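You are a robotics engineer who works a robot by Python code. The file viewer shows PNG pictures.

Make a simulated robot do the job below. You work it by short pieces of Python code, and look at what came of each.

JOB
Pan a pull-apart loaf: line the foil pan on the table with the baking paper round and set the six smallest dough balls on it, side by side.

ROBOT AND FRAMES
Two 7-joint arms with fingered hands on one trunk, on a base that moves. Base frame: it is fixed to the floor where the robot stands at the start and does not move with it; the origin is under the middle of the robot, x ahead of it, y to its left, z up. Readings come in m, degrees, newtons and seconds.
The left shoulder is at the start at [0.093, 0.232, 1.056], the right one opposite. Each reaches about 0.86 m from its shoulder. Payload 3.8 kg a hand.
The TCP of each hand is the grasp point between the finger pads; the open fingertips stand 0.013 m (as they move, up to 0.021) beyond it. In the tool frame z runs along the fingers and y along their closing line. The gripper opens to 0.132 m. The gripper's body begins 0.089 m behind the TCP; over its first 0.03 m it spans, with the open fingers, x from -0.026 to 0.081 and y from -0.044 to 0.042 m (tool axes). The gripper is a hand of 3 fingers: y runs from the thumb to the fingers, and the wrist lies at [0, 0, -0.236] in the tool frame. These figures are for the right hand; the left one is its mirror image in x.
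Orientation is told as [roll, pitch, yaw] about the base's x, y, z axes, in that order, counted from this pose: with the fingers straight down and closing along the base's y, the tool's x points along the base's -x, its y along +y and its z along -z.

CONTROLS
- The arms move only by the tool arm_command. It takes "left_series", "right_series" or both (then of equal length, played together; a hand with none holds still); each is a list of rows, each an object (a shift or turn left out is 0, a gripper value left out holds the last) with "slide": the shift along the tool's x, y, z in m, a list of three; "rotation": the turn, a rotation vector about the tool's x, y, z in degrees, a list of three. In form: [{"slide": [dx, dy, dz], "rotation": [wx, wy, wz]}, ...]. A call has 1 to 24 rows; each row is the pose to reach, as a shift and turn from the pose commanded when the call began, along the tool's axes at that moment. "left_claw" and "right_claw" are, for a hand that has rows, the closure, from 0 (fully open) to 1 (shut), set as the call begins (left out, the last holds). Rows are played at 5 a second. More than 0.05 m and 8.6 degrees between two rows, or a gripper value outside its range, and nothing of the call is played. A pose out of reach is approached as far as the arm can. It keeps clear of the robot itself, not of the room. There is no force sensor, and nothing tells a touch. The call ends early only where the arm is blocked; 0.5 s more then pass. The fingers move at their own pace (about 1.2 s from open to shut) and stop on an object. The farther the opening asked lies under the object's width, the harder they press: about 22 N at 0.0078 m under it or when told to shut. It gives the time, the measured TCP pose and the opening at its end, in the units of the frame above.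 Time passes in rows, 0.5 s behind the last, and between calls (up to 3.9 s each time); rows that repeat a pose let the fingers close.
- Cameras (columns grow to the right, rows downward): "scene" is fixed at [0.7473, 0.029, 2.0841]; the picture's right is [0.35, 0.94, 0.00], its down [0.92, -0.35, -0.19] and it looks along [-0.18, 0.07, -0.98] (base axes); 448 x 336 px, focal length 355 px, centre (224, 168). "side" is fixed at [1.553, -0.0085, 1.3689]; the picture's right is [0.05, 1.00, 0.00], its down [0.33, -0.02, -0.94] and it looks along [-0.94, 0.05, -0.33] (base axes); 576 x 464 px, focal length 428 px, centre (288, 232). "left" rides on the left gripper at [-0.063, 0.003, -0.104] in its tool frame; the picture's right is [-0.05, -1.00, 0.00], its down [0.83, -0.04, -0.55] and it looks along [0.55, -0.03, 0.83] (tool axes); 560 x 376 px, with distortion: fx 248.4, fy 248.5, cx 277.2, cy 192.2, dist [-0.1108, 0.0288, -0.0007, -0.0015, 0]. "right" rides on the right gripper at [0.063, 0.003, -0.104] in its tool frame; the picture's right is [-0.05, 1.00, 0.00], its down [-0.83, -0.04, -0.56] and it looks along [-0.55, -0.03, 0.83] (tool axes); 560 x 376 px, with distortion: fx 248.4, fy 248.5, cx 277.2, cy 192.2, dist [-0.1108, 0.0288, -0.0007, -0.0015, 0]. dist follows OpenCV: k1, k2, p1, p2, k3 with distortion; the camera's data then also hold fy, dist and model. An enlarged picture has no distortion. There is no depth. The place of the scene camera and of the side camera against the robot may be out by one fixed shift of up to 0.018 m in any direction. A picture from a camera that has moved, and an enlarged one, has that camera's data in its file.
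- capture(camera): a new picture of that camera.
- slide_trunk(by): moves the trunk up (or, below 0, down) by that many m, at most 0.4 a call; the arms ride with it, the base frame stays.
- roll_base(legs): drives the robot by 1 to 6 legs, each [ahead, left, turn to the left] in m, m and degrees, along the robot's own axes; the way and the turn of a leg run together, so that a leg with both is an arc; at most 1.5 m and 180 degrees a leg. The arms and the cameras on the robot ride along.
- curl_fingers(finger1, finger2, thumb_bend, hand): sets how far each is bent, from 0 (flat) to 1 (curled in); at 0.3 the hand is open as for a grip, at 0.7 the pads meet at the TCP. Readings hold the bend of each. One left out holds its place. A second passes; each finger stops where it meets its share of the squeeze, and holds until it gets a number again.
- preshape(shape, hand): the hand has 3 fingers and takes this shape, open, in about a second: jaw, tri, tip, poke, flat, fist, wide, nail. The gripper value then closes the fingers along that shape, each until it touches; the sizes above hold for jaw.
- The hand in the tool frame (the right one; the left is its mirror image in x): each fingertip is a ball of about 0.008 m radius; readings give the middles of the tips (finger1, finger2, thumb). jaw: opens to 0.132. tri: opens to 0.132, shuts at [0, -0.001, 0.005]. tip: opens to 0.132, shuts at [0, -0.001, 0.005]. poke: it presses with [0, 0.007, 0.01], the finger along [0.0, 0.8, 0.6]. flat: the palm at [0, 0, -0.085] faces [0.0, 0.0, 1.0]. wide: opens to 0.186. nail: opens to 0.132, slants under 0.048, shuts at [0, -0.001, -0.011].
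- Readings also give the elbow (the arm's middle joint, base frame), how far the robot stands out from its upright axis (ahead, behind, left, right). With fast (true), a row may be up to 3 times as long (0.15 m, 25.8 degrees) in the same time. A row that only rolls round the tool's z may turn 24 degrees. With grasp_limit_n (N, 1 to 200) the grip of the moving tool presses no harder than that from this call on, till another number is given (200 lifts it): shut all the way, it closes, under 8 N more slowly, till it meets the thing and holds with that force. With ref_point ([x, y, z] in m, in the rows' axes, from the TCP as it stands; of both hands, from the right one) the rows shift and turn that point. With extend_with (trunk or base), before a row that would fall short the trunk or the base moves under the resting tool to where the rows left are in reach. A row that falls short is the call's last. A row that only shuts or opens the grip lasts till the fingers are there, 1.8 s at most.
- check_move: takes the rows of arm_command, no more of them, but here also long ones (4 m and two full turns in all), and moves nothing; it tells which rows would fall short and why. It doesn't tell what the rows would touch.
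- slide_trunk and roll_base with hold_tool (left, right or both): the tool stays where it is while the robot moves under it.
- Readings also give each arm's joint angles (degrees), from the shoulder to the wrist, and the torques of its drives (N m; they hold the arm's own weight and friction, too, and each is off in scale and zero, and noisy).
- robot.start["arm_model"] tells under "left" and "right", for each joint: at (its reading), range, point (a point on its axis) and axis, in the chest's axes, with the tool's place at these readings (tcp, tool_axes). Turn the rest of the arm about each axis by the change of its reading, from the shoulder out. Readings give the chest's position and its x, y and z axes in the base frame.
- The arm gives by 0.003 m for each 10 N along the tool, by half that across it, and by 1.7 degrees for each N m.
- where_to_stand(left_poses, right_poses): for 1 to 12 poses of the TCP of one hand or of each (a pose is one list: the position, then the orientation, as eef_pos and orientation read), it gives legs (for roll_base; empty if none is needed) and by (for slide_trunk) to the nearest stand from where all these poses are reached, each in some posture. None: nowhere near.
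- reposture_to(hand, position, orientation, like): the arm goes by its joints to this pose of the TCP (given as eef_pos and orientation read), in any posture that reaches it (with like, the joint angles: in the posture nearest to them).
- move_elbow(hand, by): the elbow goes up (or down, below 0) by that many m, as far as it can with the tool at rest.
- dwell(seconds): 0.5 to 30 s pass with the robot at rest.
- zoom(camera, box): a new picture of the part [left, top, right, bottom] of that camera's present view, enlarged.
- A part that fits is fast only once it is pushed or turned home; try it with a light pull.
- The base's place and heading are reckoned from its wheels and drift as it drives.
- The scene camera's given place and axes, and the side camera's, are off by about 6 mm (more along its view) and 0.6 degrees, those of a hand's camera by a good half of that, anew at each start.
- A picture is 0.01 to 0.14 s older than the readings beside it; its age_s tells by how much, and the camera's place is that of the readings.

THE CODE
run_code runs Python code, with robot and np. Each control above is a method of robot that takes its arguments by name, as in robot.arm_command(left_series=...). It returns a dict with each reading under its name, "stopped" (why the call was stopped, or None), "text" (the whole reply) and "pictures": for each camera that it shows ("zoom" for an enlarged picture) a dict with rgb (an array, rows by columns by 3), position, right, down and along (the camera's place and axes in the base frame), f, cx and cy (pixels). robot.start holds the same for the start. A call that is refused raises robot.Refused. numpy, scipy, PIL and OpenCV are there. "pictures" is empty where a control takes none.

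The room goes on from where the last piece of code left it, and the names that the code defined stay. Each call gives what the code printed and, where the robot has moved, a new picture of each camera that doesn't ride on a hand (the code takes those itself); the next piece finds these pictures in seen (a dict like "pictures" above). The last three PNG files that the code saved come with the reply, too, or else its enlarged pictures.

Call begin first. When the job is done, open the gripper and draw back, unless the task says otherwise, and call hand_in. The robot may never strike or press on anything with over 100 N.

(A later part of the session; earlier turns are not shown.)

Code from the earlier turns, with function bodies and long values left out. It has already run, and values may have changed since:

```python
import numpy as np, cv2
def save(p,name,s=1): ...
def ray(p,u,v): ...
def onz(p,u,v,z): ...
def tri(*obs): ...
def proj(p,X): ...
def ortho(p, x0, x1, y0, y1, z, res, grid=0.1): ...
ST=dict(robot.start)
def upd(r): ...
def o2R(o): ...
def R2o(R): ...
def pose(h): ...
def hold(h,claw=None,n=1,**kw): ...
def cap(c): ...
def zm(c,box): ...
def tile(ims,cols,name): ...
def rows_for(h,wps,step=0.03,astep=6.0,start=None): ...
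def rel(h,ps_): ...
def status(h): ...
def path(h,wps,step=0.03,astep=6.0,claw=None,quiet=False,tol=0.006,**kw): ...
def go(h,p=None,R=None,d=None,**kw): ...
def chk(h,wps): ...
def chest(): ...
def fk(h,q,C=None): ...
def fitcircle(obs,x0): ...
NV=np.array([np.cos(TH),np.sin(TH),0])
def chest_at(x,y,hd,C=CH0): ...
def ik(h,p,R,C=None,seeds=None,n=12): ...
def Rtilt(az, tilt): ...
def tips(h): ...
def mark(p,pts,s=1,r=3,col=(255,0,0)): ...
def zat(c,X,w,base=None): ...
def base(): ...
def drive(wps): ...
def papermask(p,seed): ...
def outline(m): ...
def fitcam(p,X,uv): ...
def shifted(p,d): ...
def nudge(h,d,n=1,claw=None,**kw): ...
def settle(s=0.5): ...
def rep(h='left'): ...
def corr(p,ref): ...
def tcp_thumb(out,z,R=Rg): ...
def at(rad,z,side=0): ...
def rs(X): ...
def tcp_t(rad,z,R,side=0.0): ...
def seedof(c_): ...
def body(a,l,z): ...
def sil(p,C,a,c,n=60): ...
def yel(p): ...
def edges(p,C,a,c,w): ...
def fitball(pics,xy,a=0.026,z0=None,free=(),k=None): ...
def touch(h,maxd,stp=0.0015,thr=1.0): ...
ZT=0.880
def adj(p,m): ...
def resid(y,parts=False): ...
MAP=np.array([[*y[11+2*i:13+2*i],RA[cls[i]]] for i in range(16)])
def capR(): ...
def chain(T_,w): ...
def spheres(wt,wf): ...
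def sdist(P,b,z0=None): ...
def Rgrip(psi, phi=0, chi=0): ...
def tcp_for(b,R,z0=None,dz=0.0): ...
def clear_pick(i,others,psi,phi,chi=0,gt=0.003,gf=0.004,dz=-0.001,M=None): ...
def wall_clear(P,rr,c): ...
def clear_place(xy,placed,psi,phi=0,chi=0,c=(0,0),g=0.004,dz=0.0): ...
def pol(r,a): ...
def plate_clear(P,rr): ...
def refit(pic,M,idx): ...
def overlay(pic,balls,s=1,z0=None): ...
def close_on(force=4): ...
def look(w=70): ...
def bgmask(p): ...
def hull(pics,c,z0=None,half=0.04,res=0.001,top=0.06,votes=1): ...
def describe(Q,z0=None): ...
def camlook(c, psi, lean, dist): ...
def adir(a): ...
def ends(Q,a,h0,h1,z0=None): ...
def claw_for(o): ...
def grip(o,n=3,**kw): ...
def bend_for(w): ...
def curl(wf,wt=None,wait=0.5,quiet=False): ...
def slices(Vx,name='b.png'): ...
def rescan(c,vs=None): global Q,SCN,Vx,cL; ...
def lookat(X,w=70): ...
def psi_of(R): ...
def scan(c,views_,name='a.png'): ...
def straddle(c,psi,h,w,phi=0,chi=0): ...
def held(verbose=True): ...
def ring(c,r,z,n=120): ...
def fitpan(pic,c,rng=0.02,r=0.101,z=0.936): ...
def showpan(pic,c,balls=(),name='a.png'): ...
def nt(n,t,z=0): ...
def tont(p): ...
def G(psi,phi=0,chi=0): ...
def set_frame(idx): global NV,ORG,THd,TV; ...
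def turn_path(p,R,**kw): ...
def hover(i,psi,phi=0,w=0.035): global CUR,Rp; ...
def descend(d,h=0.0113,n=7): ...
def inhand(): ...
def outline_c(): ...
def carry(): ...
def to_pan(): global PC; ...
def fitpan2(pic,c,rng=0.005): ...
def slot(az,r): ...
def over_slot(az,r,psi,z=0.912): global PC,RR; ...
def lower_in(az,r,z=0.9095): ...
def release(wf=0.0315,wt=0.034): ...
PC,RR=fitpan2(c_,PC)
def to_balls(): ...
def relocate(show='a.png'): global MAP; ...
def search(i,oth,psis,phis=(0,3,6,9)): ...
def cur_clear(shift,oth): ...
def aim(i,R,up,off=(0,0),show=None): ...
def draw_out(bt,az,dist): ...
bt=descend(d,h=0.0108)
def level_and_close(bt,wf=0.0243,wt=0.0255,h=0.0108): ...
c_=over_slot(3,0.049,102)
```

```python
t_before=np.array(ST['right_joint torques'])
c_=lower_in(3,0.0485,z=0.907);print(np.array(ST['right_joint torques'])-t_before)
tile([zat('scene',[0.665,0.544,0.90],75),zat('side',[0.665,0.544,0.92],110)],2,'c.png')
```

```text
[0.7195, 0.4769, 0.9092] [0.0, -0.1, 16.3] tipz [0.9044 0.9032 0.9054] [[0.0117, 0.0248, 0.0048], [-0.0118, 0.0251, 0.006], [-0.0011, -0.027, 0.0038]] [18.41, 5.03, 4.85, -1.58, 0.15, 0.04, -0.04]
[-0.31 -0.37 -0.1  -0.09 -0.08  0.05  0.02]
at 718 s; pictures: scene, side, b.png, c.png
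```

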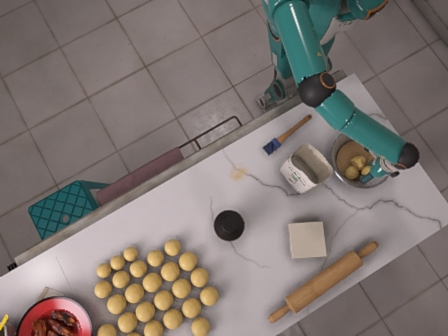

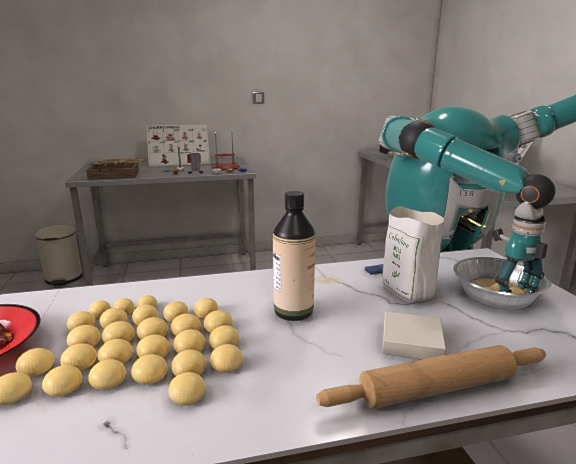

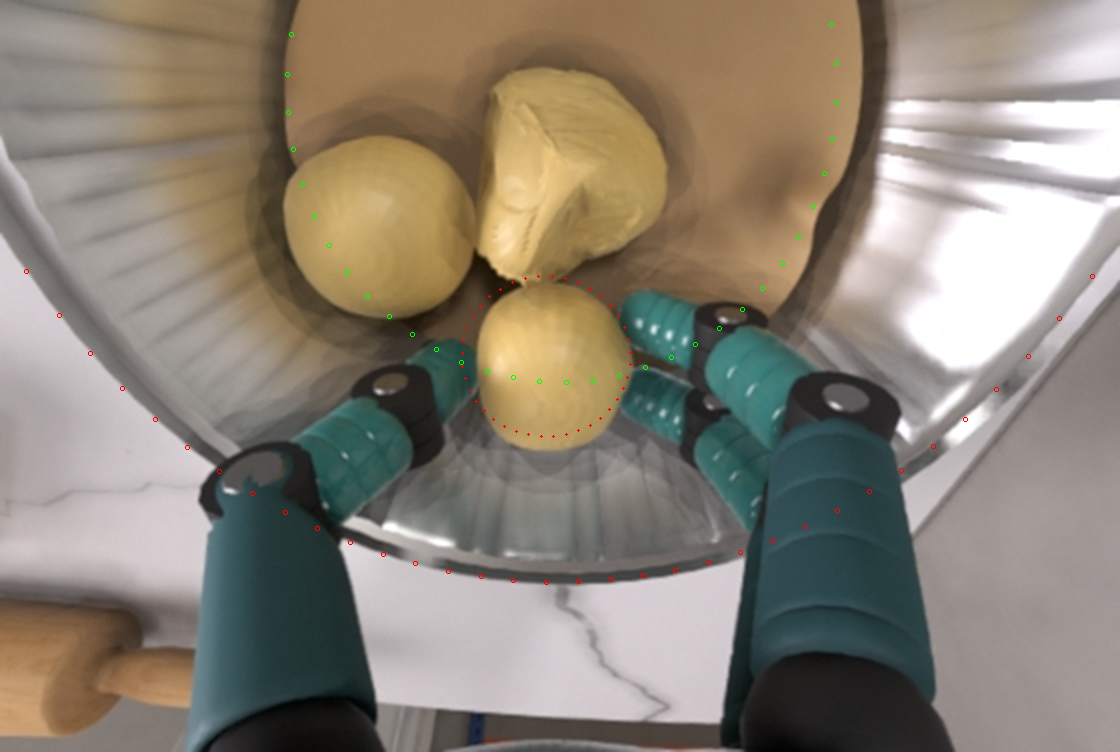

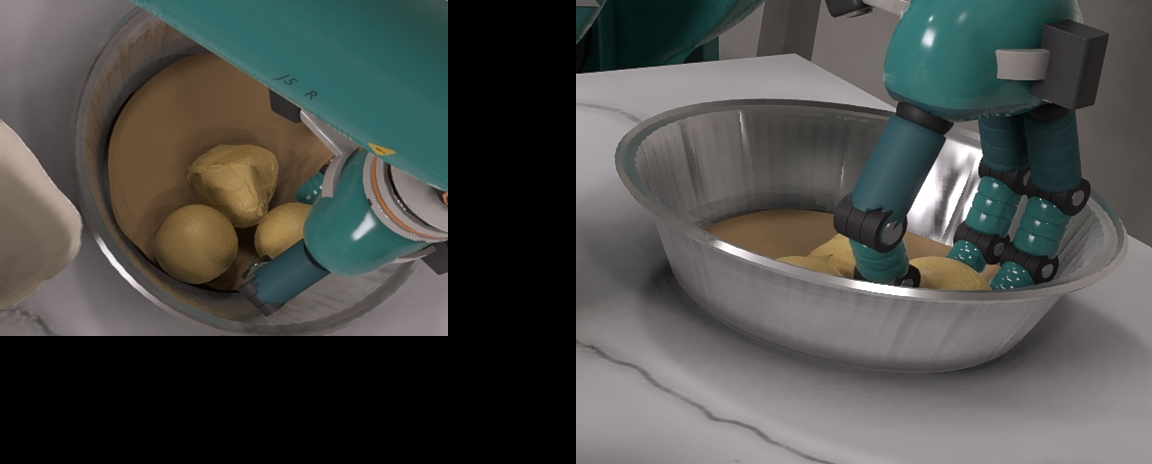

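```python
nudge('right',[0,0,-0.0015],n=1)
def finish(slots):
    global PC,RR
    path('right',[(np.r_[PC,0.985]-NV*0.01,G(90))],claw=0.2,step=0.02,quiet=True,grasp_limit_n=20);settle(1.0)
    c_=capR();PC,RR=fitpan2(c_,PC);showpan(c_,PC,[[*slot(a_,r_)[:2],0.0225] for a_,r_ in slots],name='c.png');return c_
a=release();c_=finish([(-65,0.047),(3,0.0485)])
LEFT=[1,2,3]
to_balls();pic=relocate('b.png')
for i,oth in ((2,[1,3]),(1,[2,3]),(3,[1,2])):
    print(i,search(i,oth+list(range(6,16)),range(100,226,2))[:4])
```

```text
asked 0.028 0.03 opening 0.044 [[0.0121, 0.0273, 0.0049], [-0.0121, 0.0268, 0.0057], [0.0, -0.0301, 0.0041]] [0.58, 0.58, 0.57]
asked 0.0315 0.034 opening 0.0523 [[0.0117, 0.0305, 0.0055], [-0.0121, 0.0306, 0.0057], [-0.0003, -0.0351, 0.0032]] [0.56, 0.56, 0.54]
pan [0.6764 0.4684] r 0.104 2170
base [ 0.1082 -0.1666  3.6   ] [ 0.134 -0.185] t 737.9
map shift [-0.0121 -0.0187] turn -1.38 resid mm {1: 1.2, 2: 0.2, 3: 0.8, 6: 0.8, 7: 1.3, 8: 1.6, 9: 0.3, 10: 0.7, 12: 0.7, 13: 0.5, 14: 0.3, 15: 0.8}
frame [-0.05   0.008  0.   ] 3.14 base true [ 0.148 -0.183] heading 0.5
2 [(1.2, 208, 9), (1.2, 208, 6), (0.9, 208, 3), (0.6, 208, 0)]
1 [(2.2, 134, 6), (2.2, 134, 3), (2.0, 134, 0), (1.9, 134, 9)]
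3 [(0.7, 188, 9), (-0.1, 188, 6), (-0.1, 186, 9), (-0.2, 190, 9)]
at 740 s; pictures: scene, side, c.png, b.png
```

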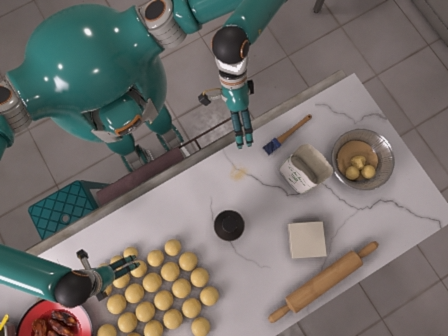

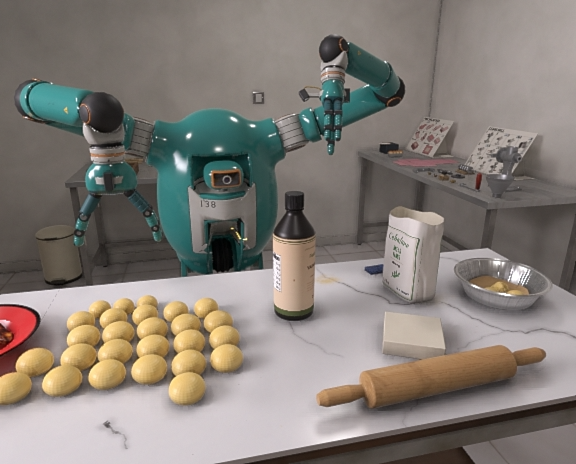

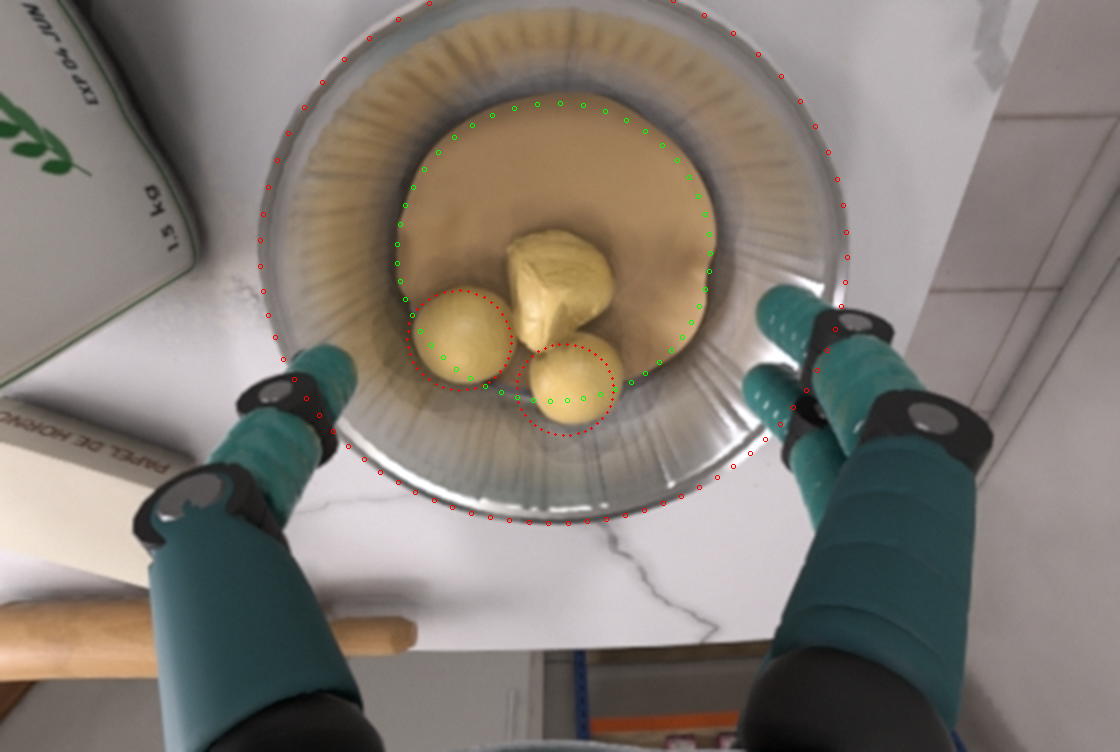

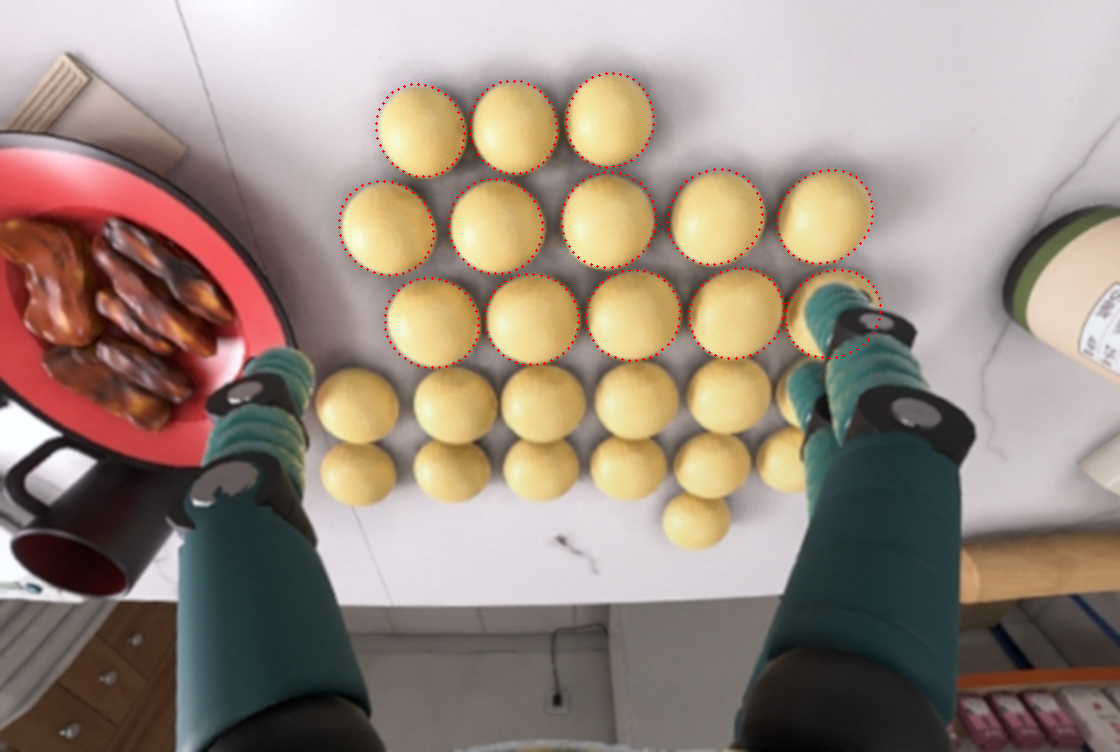

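```python
import inspect
pic=capR();overlay(pic,MAP[LEFT+list(range(6,16))],2).save('a.png')
oth=lambda i:[j for j in LEFT+list(range(6,16)) if j!=i]
for i in LEFT:
    r=search(i,oth(i),range(60,232,4))
    print(i,r[:6])
```

```text
1 [(1.3, 132, 9), (1.1, 136, 9), (1.1, 136, 6), (1.1, 132, 6), (1.1, 132, 3), (1.0, 132, 0)]
2 [(1.2, 208, 9), (1.2, 208, 6), (0.9, 208, 3), (0.6, 208, 0), (-0.9, 212, 3), (-1.0, 212, 0)]
3 [(0.7, 188, 9), (-0.1, 188, 6), (-0.7, 188, 3), (-1.0, 192, 9), (-1.1, 184, 9), (-1.5, 188, 0)]
at 740 s; pictures: a.png
```

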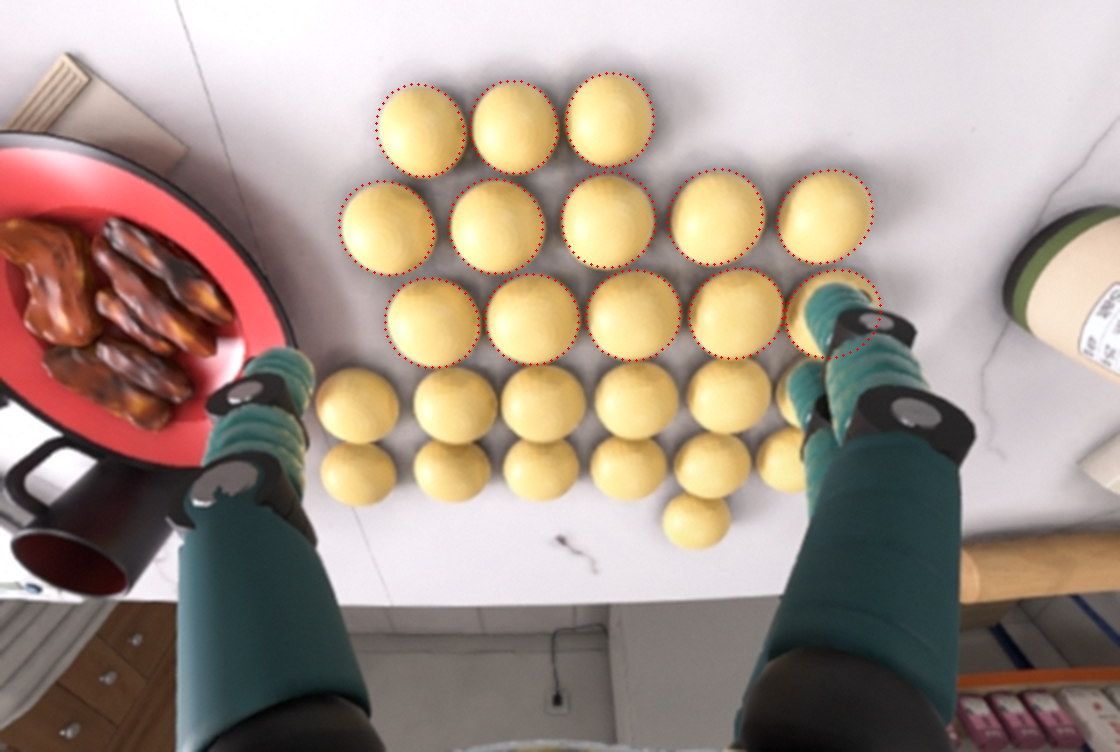

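```python
print(search(1,oth(1),range(128,141,1),phis=(0,2,4))[:8])
d=hover(1,134,0,w=0.0325)
print(ST['right_fingertips'], rep('right'))
p,R=pose('right');print(cur_clear(d+R[:,2]*0.03,oth(1)))
```

```text
[(2.2, 134, 4), (2.1, 134, 2), (2.0, 134, 0), (1.6, 135, 4), (1.6, 133, 4), (1.6, 133, 2), (1.6, 133, 0), (1.5, 135, 2)]
ball 1 moved by [-0.0015  0.0002] 60 0.00045
ball 1 moved by [ 0.0008 -0.0006] 57 0.0005
left over [ 0.0011 -0.0018  0.0015]
[0.6021, -0.3456, 0.9304] [0.2, 0.1, 47.0] tipz [0.9254 0.926  0.9264] [[0.0117, 0.0306, 0.0051], [-0.0115, 0.0323, 0.0045], [-0.0002, -0.0325, 0.0039]] [15.15, 4.21, 5.8, -0.8, 0.17, -0.02, -0.05]
[[0.0117, 0.0306, 0.0051], [-0.0115, 0.0323, 0.0045], [-0.0002, -0.0325, 0.0039]] None
{2: 2.1, 7: 35.4, 8: 2.1, 9: 7.6}
at 745 s; pictures: scene, side, a.png
```

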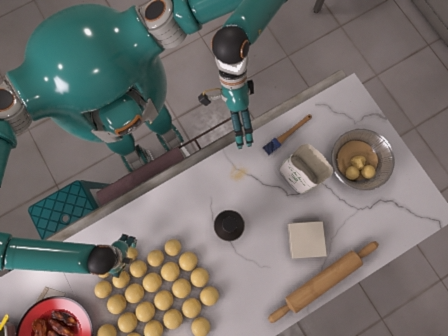

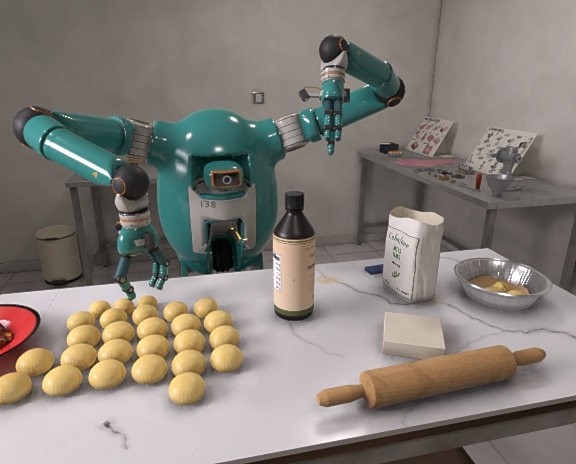

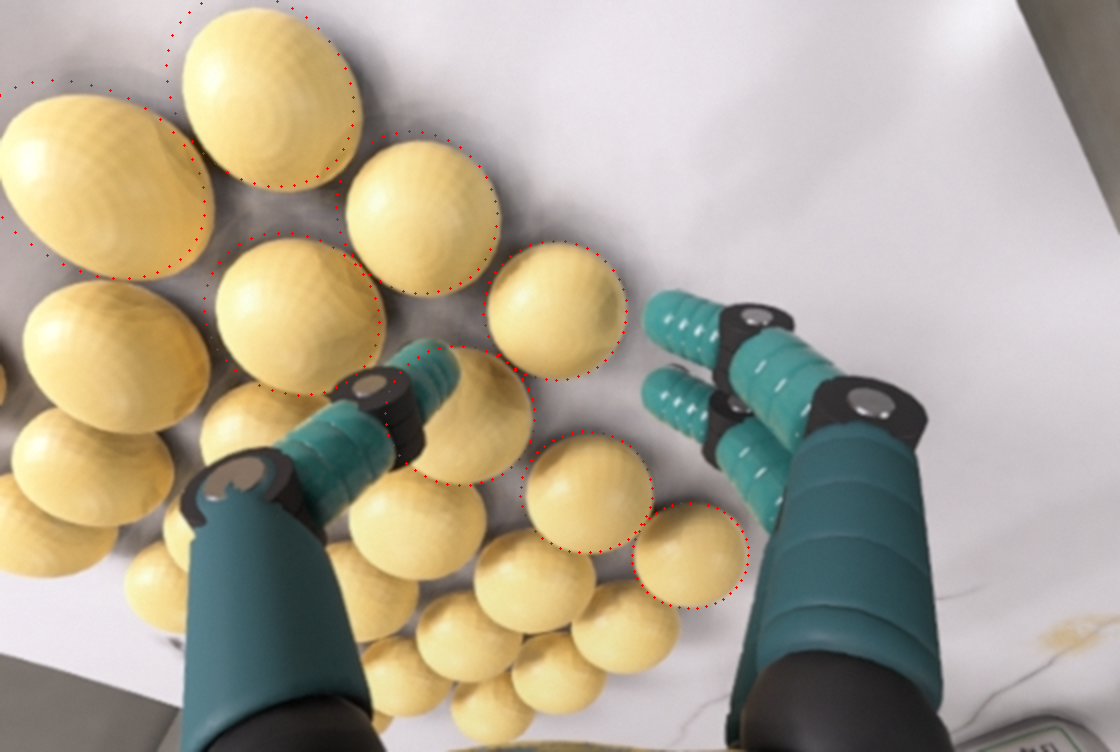

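```python
pic=capR();f=refit(pic,MAP,[1,2,3,7,8,9,10])
for j in f: print(j,(f[j][0]-MAP[j,:2]).round(4),f[j][1:])
M2=MAP.copy()
for j in f:
    if f[j][1]>=30: M2[j,:2]=f[j][0]
MAP0=MAP.copy();MAP=M2
p,R=pose('right')
for sh in ([0,0],[0.001,0],[-0.001,0],[0,0.001],[0,-0.001]):
    print(sh,cur_clear(d+R[:,2]*0.03+R@[sh[0],sh[1],0],oth(1)))
MAP=MAP0
```

```text
1 [ 0. -0.] (57, np.float64(0.0005000486625372797))
2 [0.0005 0.0019] (55, np.float64(0.0005851617380566616))
3 [-0.0001  0.0027] (49, np.float64(0.0005617105014773095))
7 [0.0006 0.0014] (43, np.float64(0.00046820592816447016))
8 [ 0.0009 -0.0012] (24, np.float64(0.0001368200081337799))
9 [-0.0006  0.0024] (47, np.float64(0.0003186103600146919))
10 [-0.0008  0.0029] (41, np.float64(0.0005876272701980369))
[0, 0] {2: 0.4, 7: 36.6, 8: 2.1, 9: 5.7}
[0.001, 0] {2: -0.6, 7: 37.6, 8: 3.1, 9: 5.6}
[-0.001, 0] {2: 1.4, 7: 35.7, 8: 1.1, 9: 5.8}
[0, 0.001] {2: 0.4, 7: 36.9, 8: 2.1, 9: 6.6}
[0, -0.001] {2: 0.3, 7: 36.3, 8: 2.2, 9: 4.8}
at 745 s; pictures: none, as the robot has not moved
```

```python
p,R=pose('right');d2=d+R@[-0.0005,0,0]
bt=descend(d2,h=0.0115)
tile(list(look()),2,'a.png')
```

```text
tips h [0.0103 0.0109 0.0113] ball in tool [ 0.0005  0.0023 -0.0031] [15.63, 4.38, 5.57, -0.63, 0.19, -0.08, -0.03]
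at 749 s; pictures: scene, side, a.png
```

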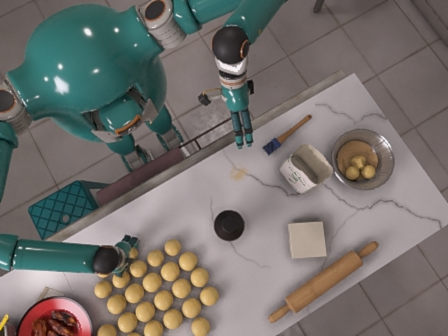

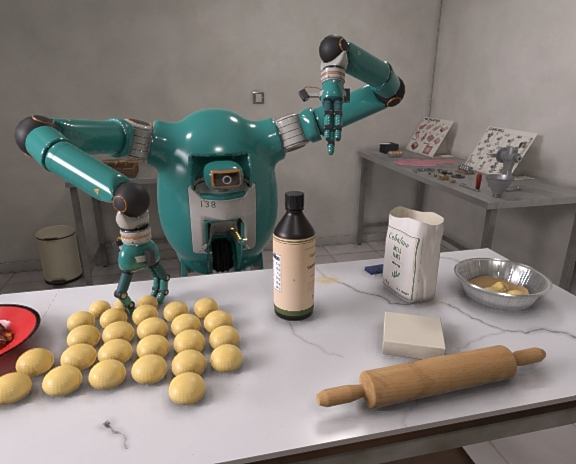

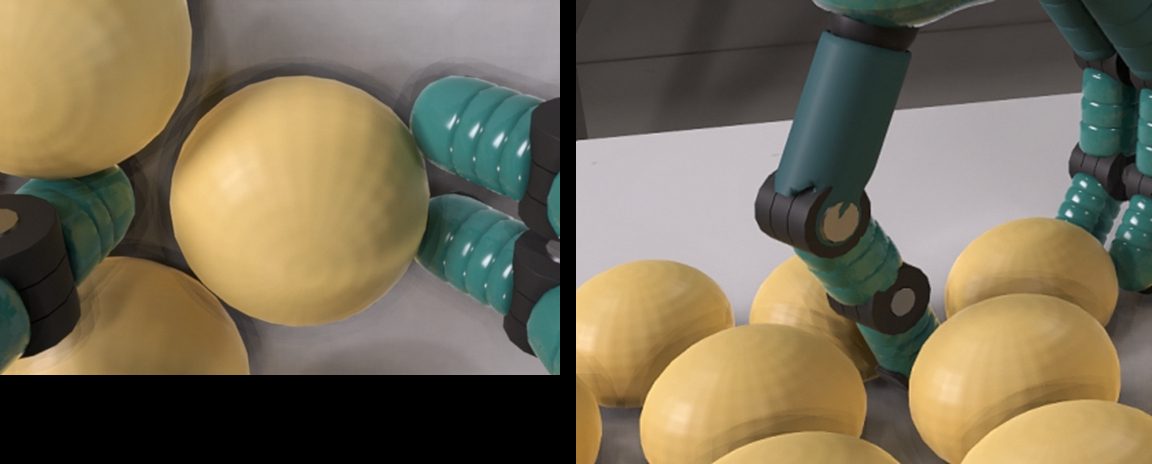

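```python
level_and_close(bt*[0.5,1,1])
```

```text
tips h [0.0106 0.0113 0.0109] [15.37, 4.02, 5.79, -0.64, 0.17, -0.04, -0.04]
asked 0.0285 0.031 opening 0.0477 [[0.0119, 0.0302, 0.005], [-0.0124, 0.0304, 0.0053], [0.0003, -0.0314, 0.0042]] [0.57, 0.57, 0.56]
asked 0.0243 0.0255 opening 0.0395 [[0.0119, 0.0248, 0.0046], [-0.0121, 0.0255, 0.006], [0.0007, -0.0277, 0.0041]] [0.6, 0.59, 0.58]
ball in tool [-0.001  -0.0027  0.0027] 47 0.00084 tips [0.0248, 0.0255, -0.0277]
at 758 s; pictures: scene, side, a.png
```

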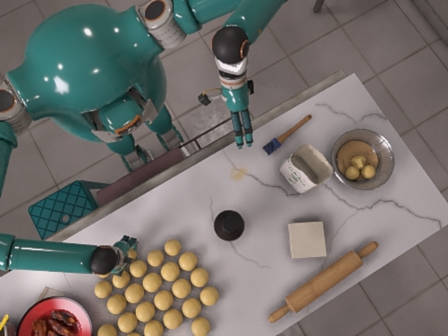

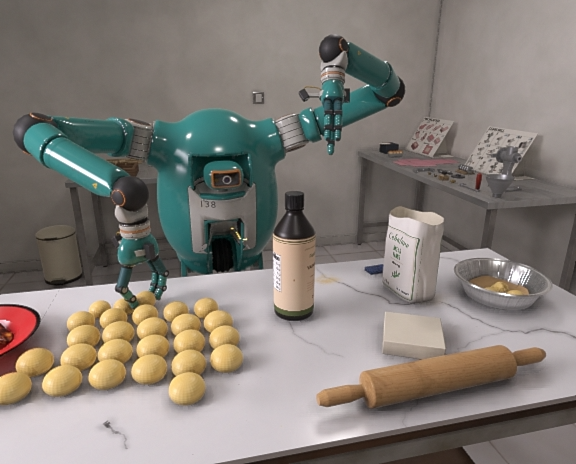

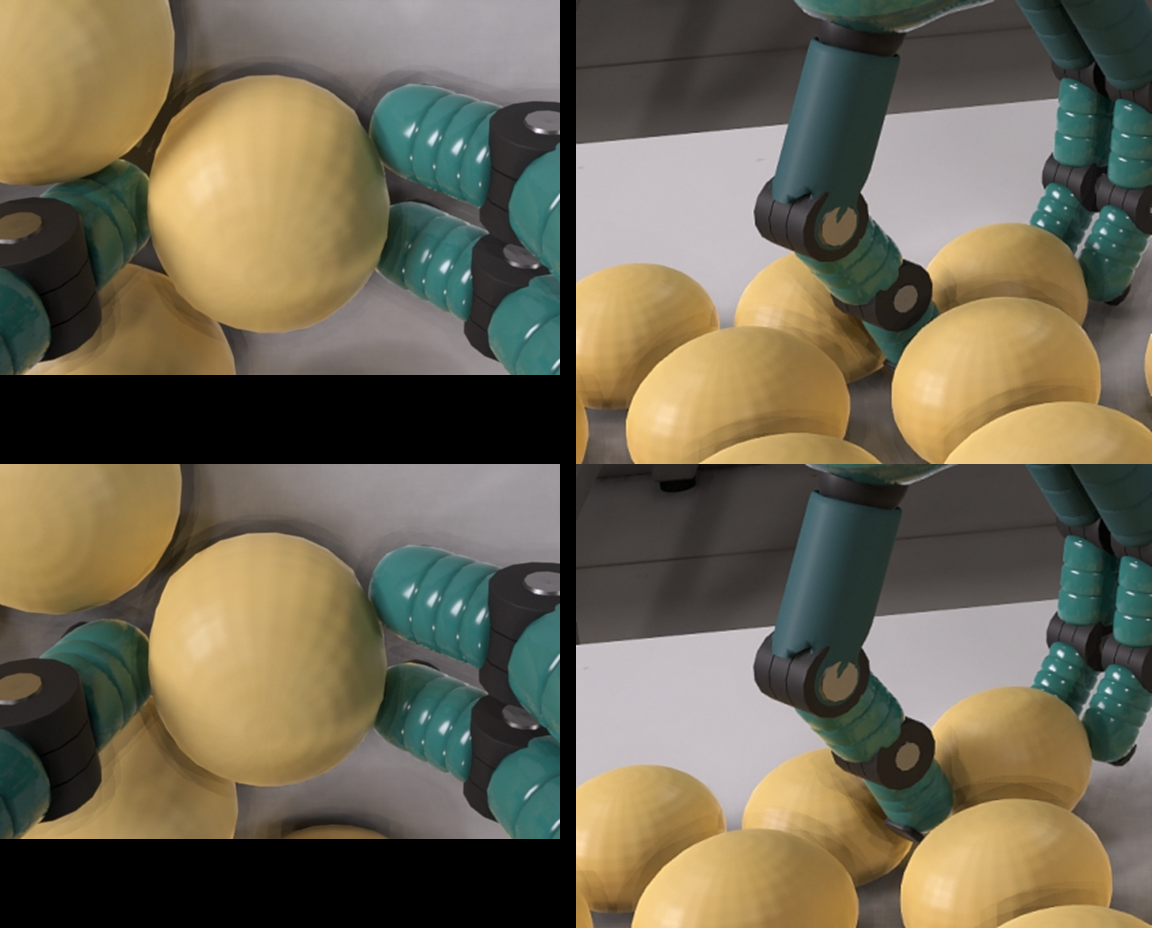

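```python
nudge('right',[0,0,0.025],n=8);settle(1.0);inhand();ims=list(look());settle(2.0);inhand();ims+=list(look());tile(ims,2,'a.png');rep('right')
```

```text
ball in tool [-0.0029 -0.0026  0.0078] 39 0.00055 tips [0.0248, 0.0255, -0.0277]
ball in tool [ 0.0013 -0.0046 -0.0015] 32 0.00054 tips [0.0248, 0.0255, -0.0277]
[0.6016, -0.3464, 0.9328] [0.8, -0.2, 47.0] tipz [0.9285 0.9272 0.9283] [[0.0119, 0.0248, 0.0046], [-0.0121, 0.0255, 0.006], [0.0007, -0.0277, 0.0041]] [15.23, 3.77, 5.99, -0.94, 0.22, -0.03, -0.04]
at 763 s; pictures: scene, side, a.png
```

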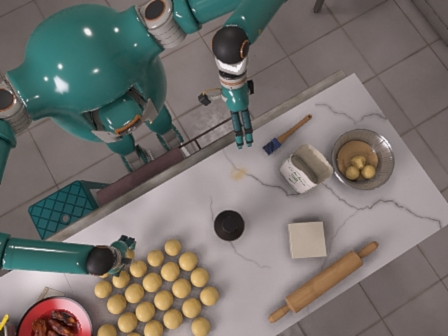

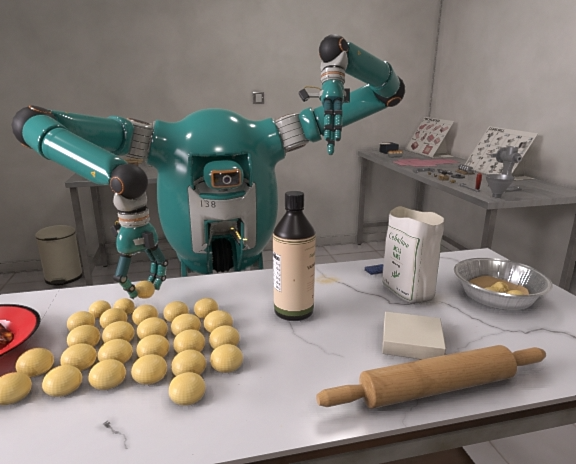

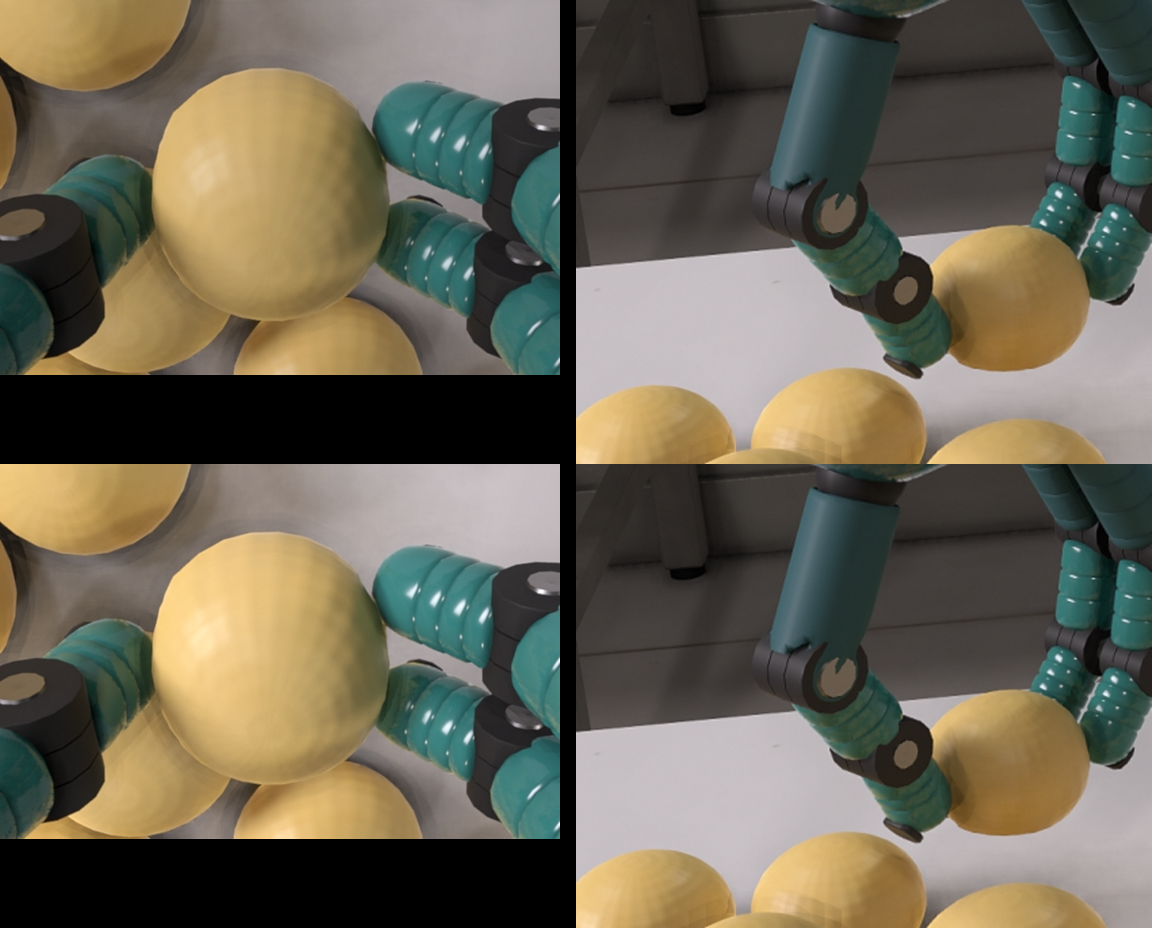

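```python
LEFT=[2,3]
c_=carry()
tile(list(look()),2,'a.png')
```

```text
area 68580 cm 261.2 196.2 rows 43 348 cols 122 404
ball in tool [-0.0024 -0.0024  0.0054] 57 0.0007 tips [0.0248, 0.0255, -0.0277]
base [0.086  0.1896 3.8   ] [0.146 0.174] t 771.6
area 68782 cm 259.9 195.8 rows 44 348 cols 120 405
ball in tool [-0.0031 -0.0025  0.005 ] 59 0.00066 tips [0.0248, 0.0255, -0.0277]
hand [0.549 0.033]
at 772 s; pictures: scene, side, a.png
```

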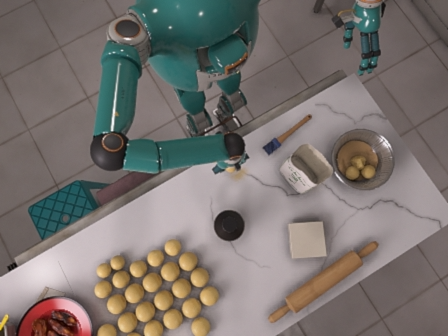

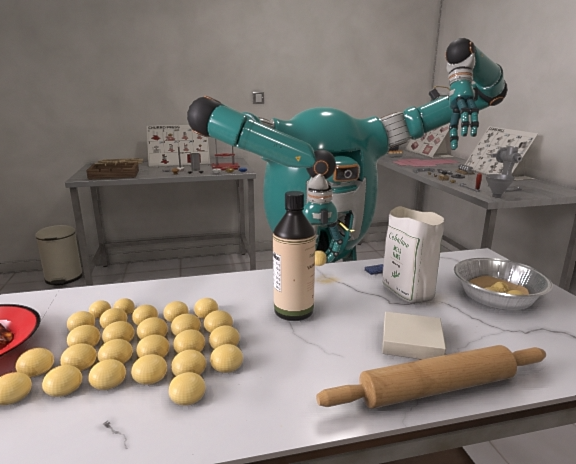

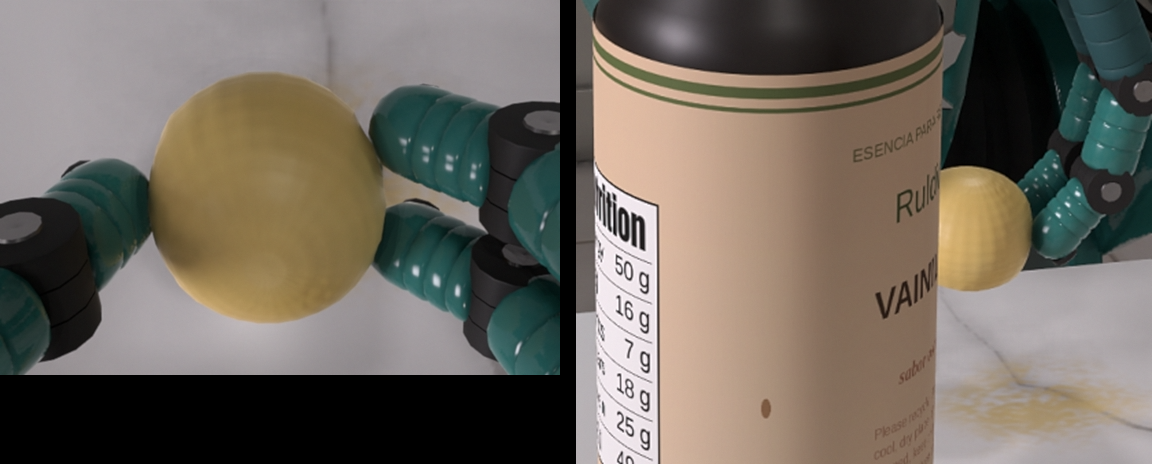

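```python
c_=to_pan();PC,RR=fitpan2(c_,PC)
showpan(c_,PC,[[*slot(a_,r_)[:2],0.0225] for a_,r_ in [(0,0),(-65,0.047),(9,0.045),(72,0.048),(-131,0.048),(150,0.048)]],name='a.png')
tile([zat('scene',[0.665,0.544,0.90],0.24),zat('side',[0.665,0.544,0.90],0.24)],2,'b.png')
```

```text
base [0.06   0.6139 3.    ] [0.143 0.599] t 775.9
base [0.1216 0.6357 3.2   ] [0.206 0.618] t 779.6
ball in tool [-0.0028 -0.0029  0.0084] 51 0.00066 tips [0.0248, 0.0255, -0.0277]
ball in tool [-0.008  -0.0036  0.0094] 38 0.00021 tips [0.0248, 0.0255, -0.0277]
pan [0.681  0.4542] [0.754 0.406] 1829
pan [0.681  0.4542] r 0.104 1829
Traceback (most recent call last):
  File "code130", line 3, in <module>
    tile([zat('scene',[0.665,0.544,0.90],0.24),zat('side',[0.665,0.544,0.90],0.24)],2,'b.png')
          ~~~^^^^^^^^^^^^^^^^^^^^^^^^^^^^^^^^^
  File "code16", line 15, in zat
    return zm(c,[u-w/2,v-hh/2,u+w/2,v+hh/2])
  File "code6", line 17, in zm
    def zm(c,box): return robot.zoom(camera=c,box=[int(round(b)) for b in box])['pictures']['zoom']
                          ~~~~~~~~~~^^^^^^^^^^^^^^^^^^^^^^^^^^^^^^^^^^^^^^^^^^^
Refused: the box must be [left, top, right, bottom]
at 784 s; pictures: scene, side, a.png
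```

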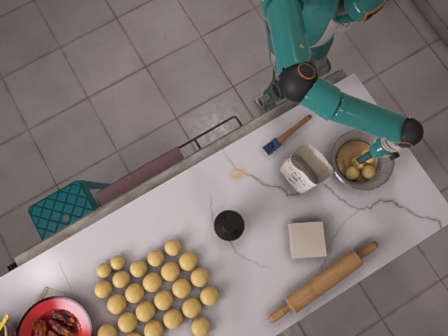

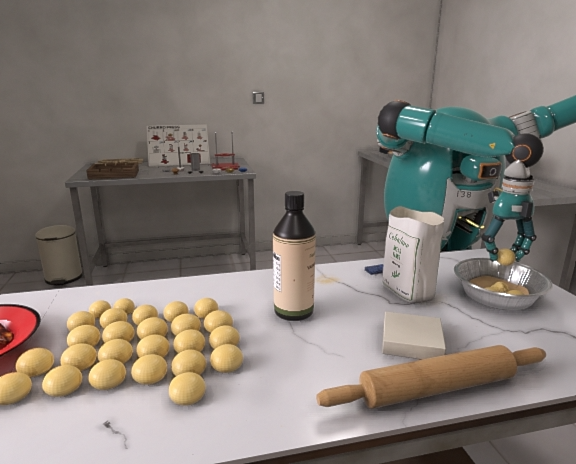

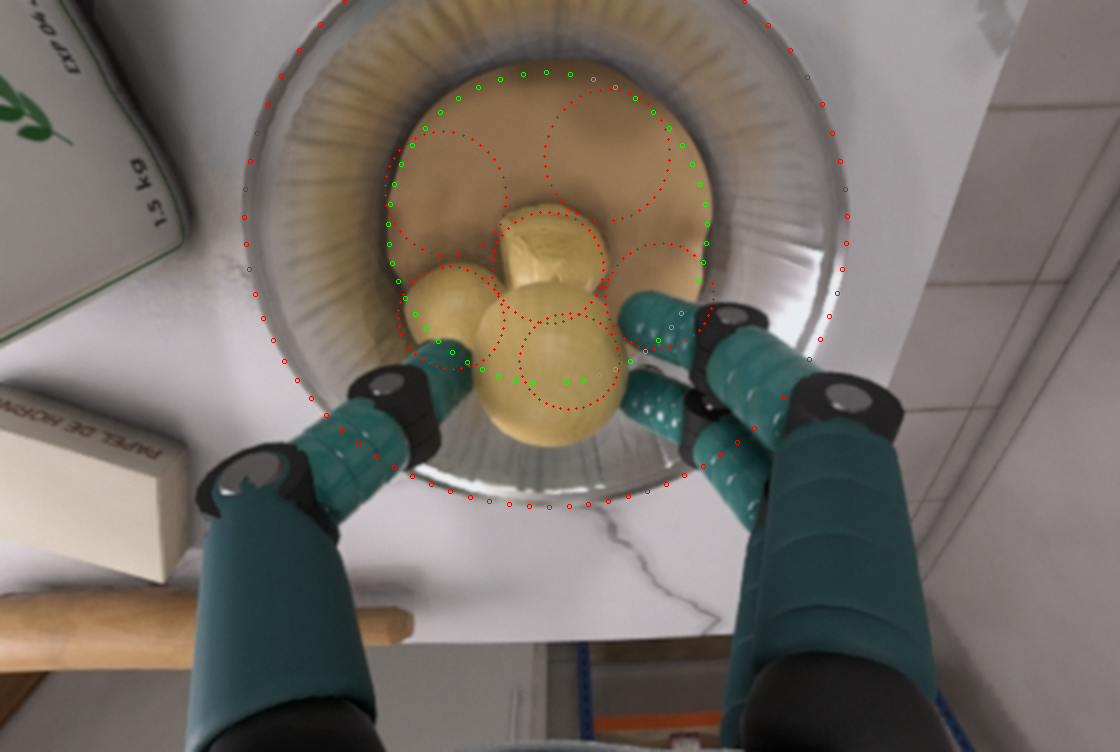

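```python
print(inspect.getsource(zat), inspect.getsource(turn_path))
BT=np.array([-0.001,-0.0025,0])
c_=over_slot(73,0.048,171)
rep('right');print(ST['right_joint angles'] if 'right_joint angles' in ST else [k for k in ST])
showpan(c_,PC,[[*slot(a_,r_)[:2],0.0225] for a_,r_ in [(0,0),(-65,0.047),(9,0.045),(73,0.048)]],name='a.png')
tile([zat('scene',[0.665,0.544,0.90],90),zat('side',[0.665,0.544,0.91],120)],2,'b.png')
```

```text
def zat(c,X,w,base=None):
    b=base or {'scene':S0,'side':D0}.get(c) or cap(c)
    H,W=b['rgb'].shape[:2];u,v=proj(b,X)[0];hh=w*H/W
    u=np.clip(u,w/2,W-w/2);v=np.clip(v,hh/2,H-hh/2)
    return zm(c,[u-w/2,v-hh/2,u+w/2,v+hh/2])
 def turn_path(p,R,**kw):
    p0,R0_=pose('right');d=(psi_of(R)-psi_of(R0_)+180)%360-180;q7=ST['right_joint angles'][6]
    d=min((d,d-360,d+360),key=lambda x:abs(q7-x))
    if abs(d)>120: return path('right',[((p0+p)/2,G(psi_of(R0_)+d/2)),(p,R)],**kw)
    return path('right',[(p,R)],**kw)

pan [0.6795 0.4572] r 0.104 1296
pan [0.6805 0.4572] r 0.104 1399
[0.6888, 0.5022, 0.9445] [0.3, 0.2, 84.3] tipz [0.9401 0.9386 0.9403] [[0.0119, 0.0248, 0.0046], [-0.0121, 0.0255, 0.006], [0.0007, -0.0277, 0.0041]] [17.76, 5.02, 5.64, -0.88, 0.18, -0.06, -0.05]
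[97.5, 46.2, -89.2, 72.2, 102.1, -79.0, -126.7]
at 791 s; pictures: scene, side, a.png, b.png
```

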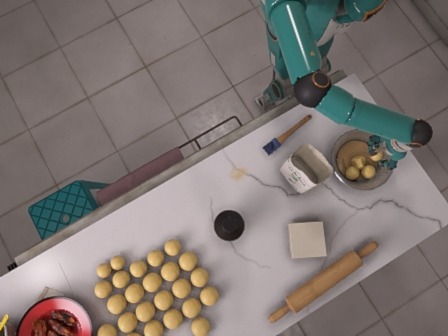

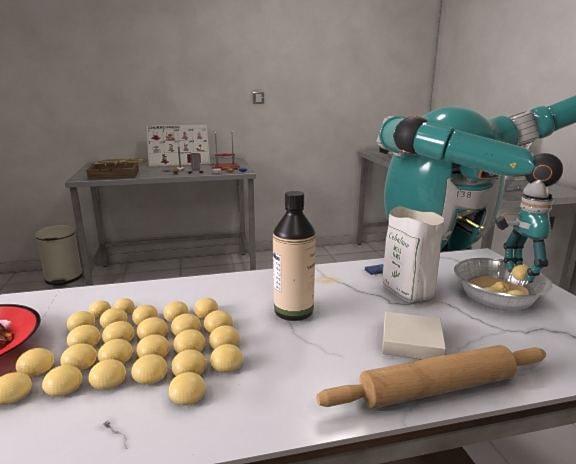

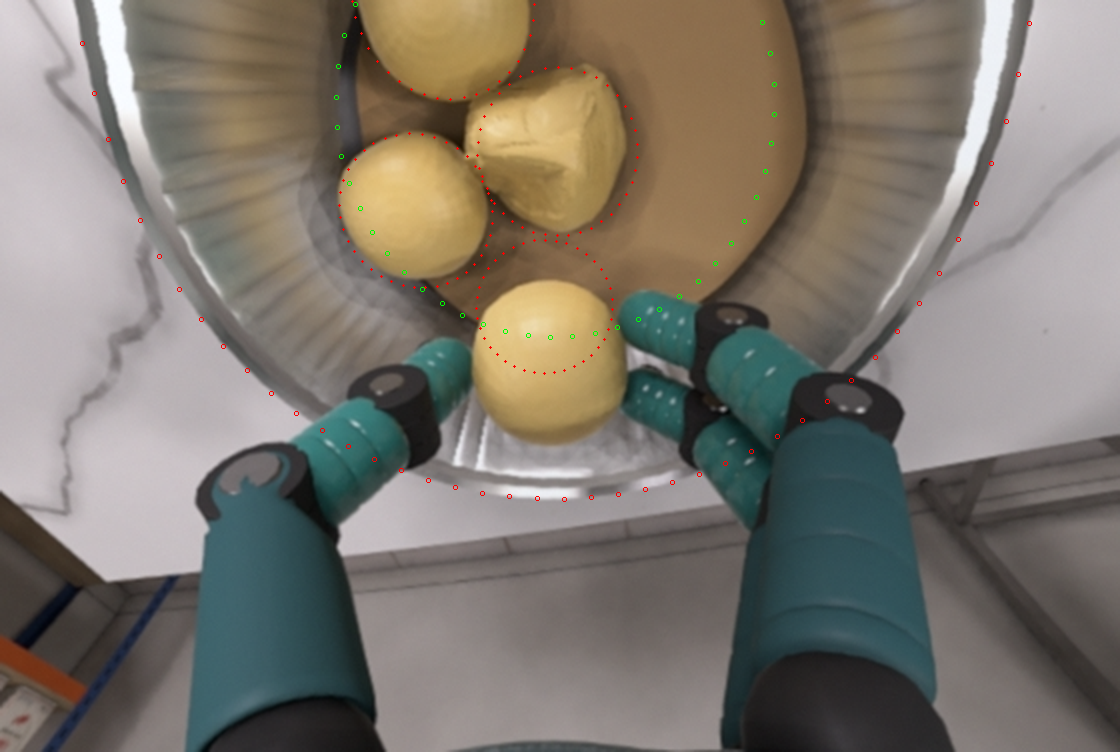

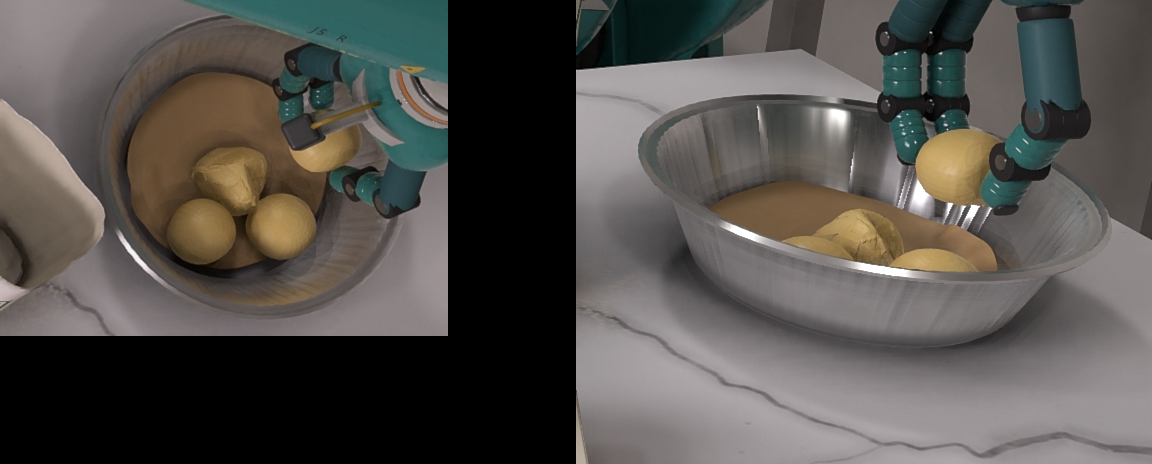

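```python
c_=lower_in(73,0.048,z=0.909)
inhand()
tile([zat('scene',[0.665,0.544,0.90],90),zat('side',[0.665,0.544,0.91],120)],2,'a.png')
```

```text
[0.6882, 0.5038, 0.9097] [0.3, 0.2, 84.2] tipz [0.9053 0.9038 0.9055] [[0.0119, 0.0248, 0.0046], [-0.0121, 0.0255, 0.006], [0.0007, -0.0277, 0.0041]] [17.91, 4.85, 5.68, -0.76, 0.18, -0.02, -0.04]
ball in tool [-0.0033 -0.0027  0.007 ] 54 0.00064 tips [0.0248, 0.0255, -0.0277]
at 794 s; pictures: scene, side, b.png, a.png
```

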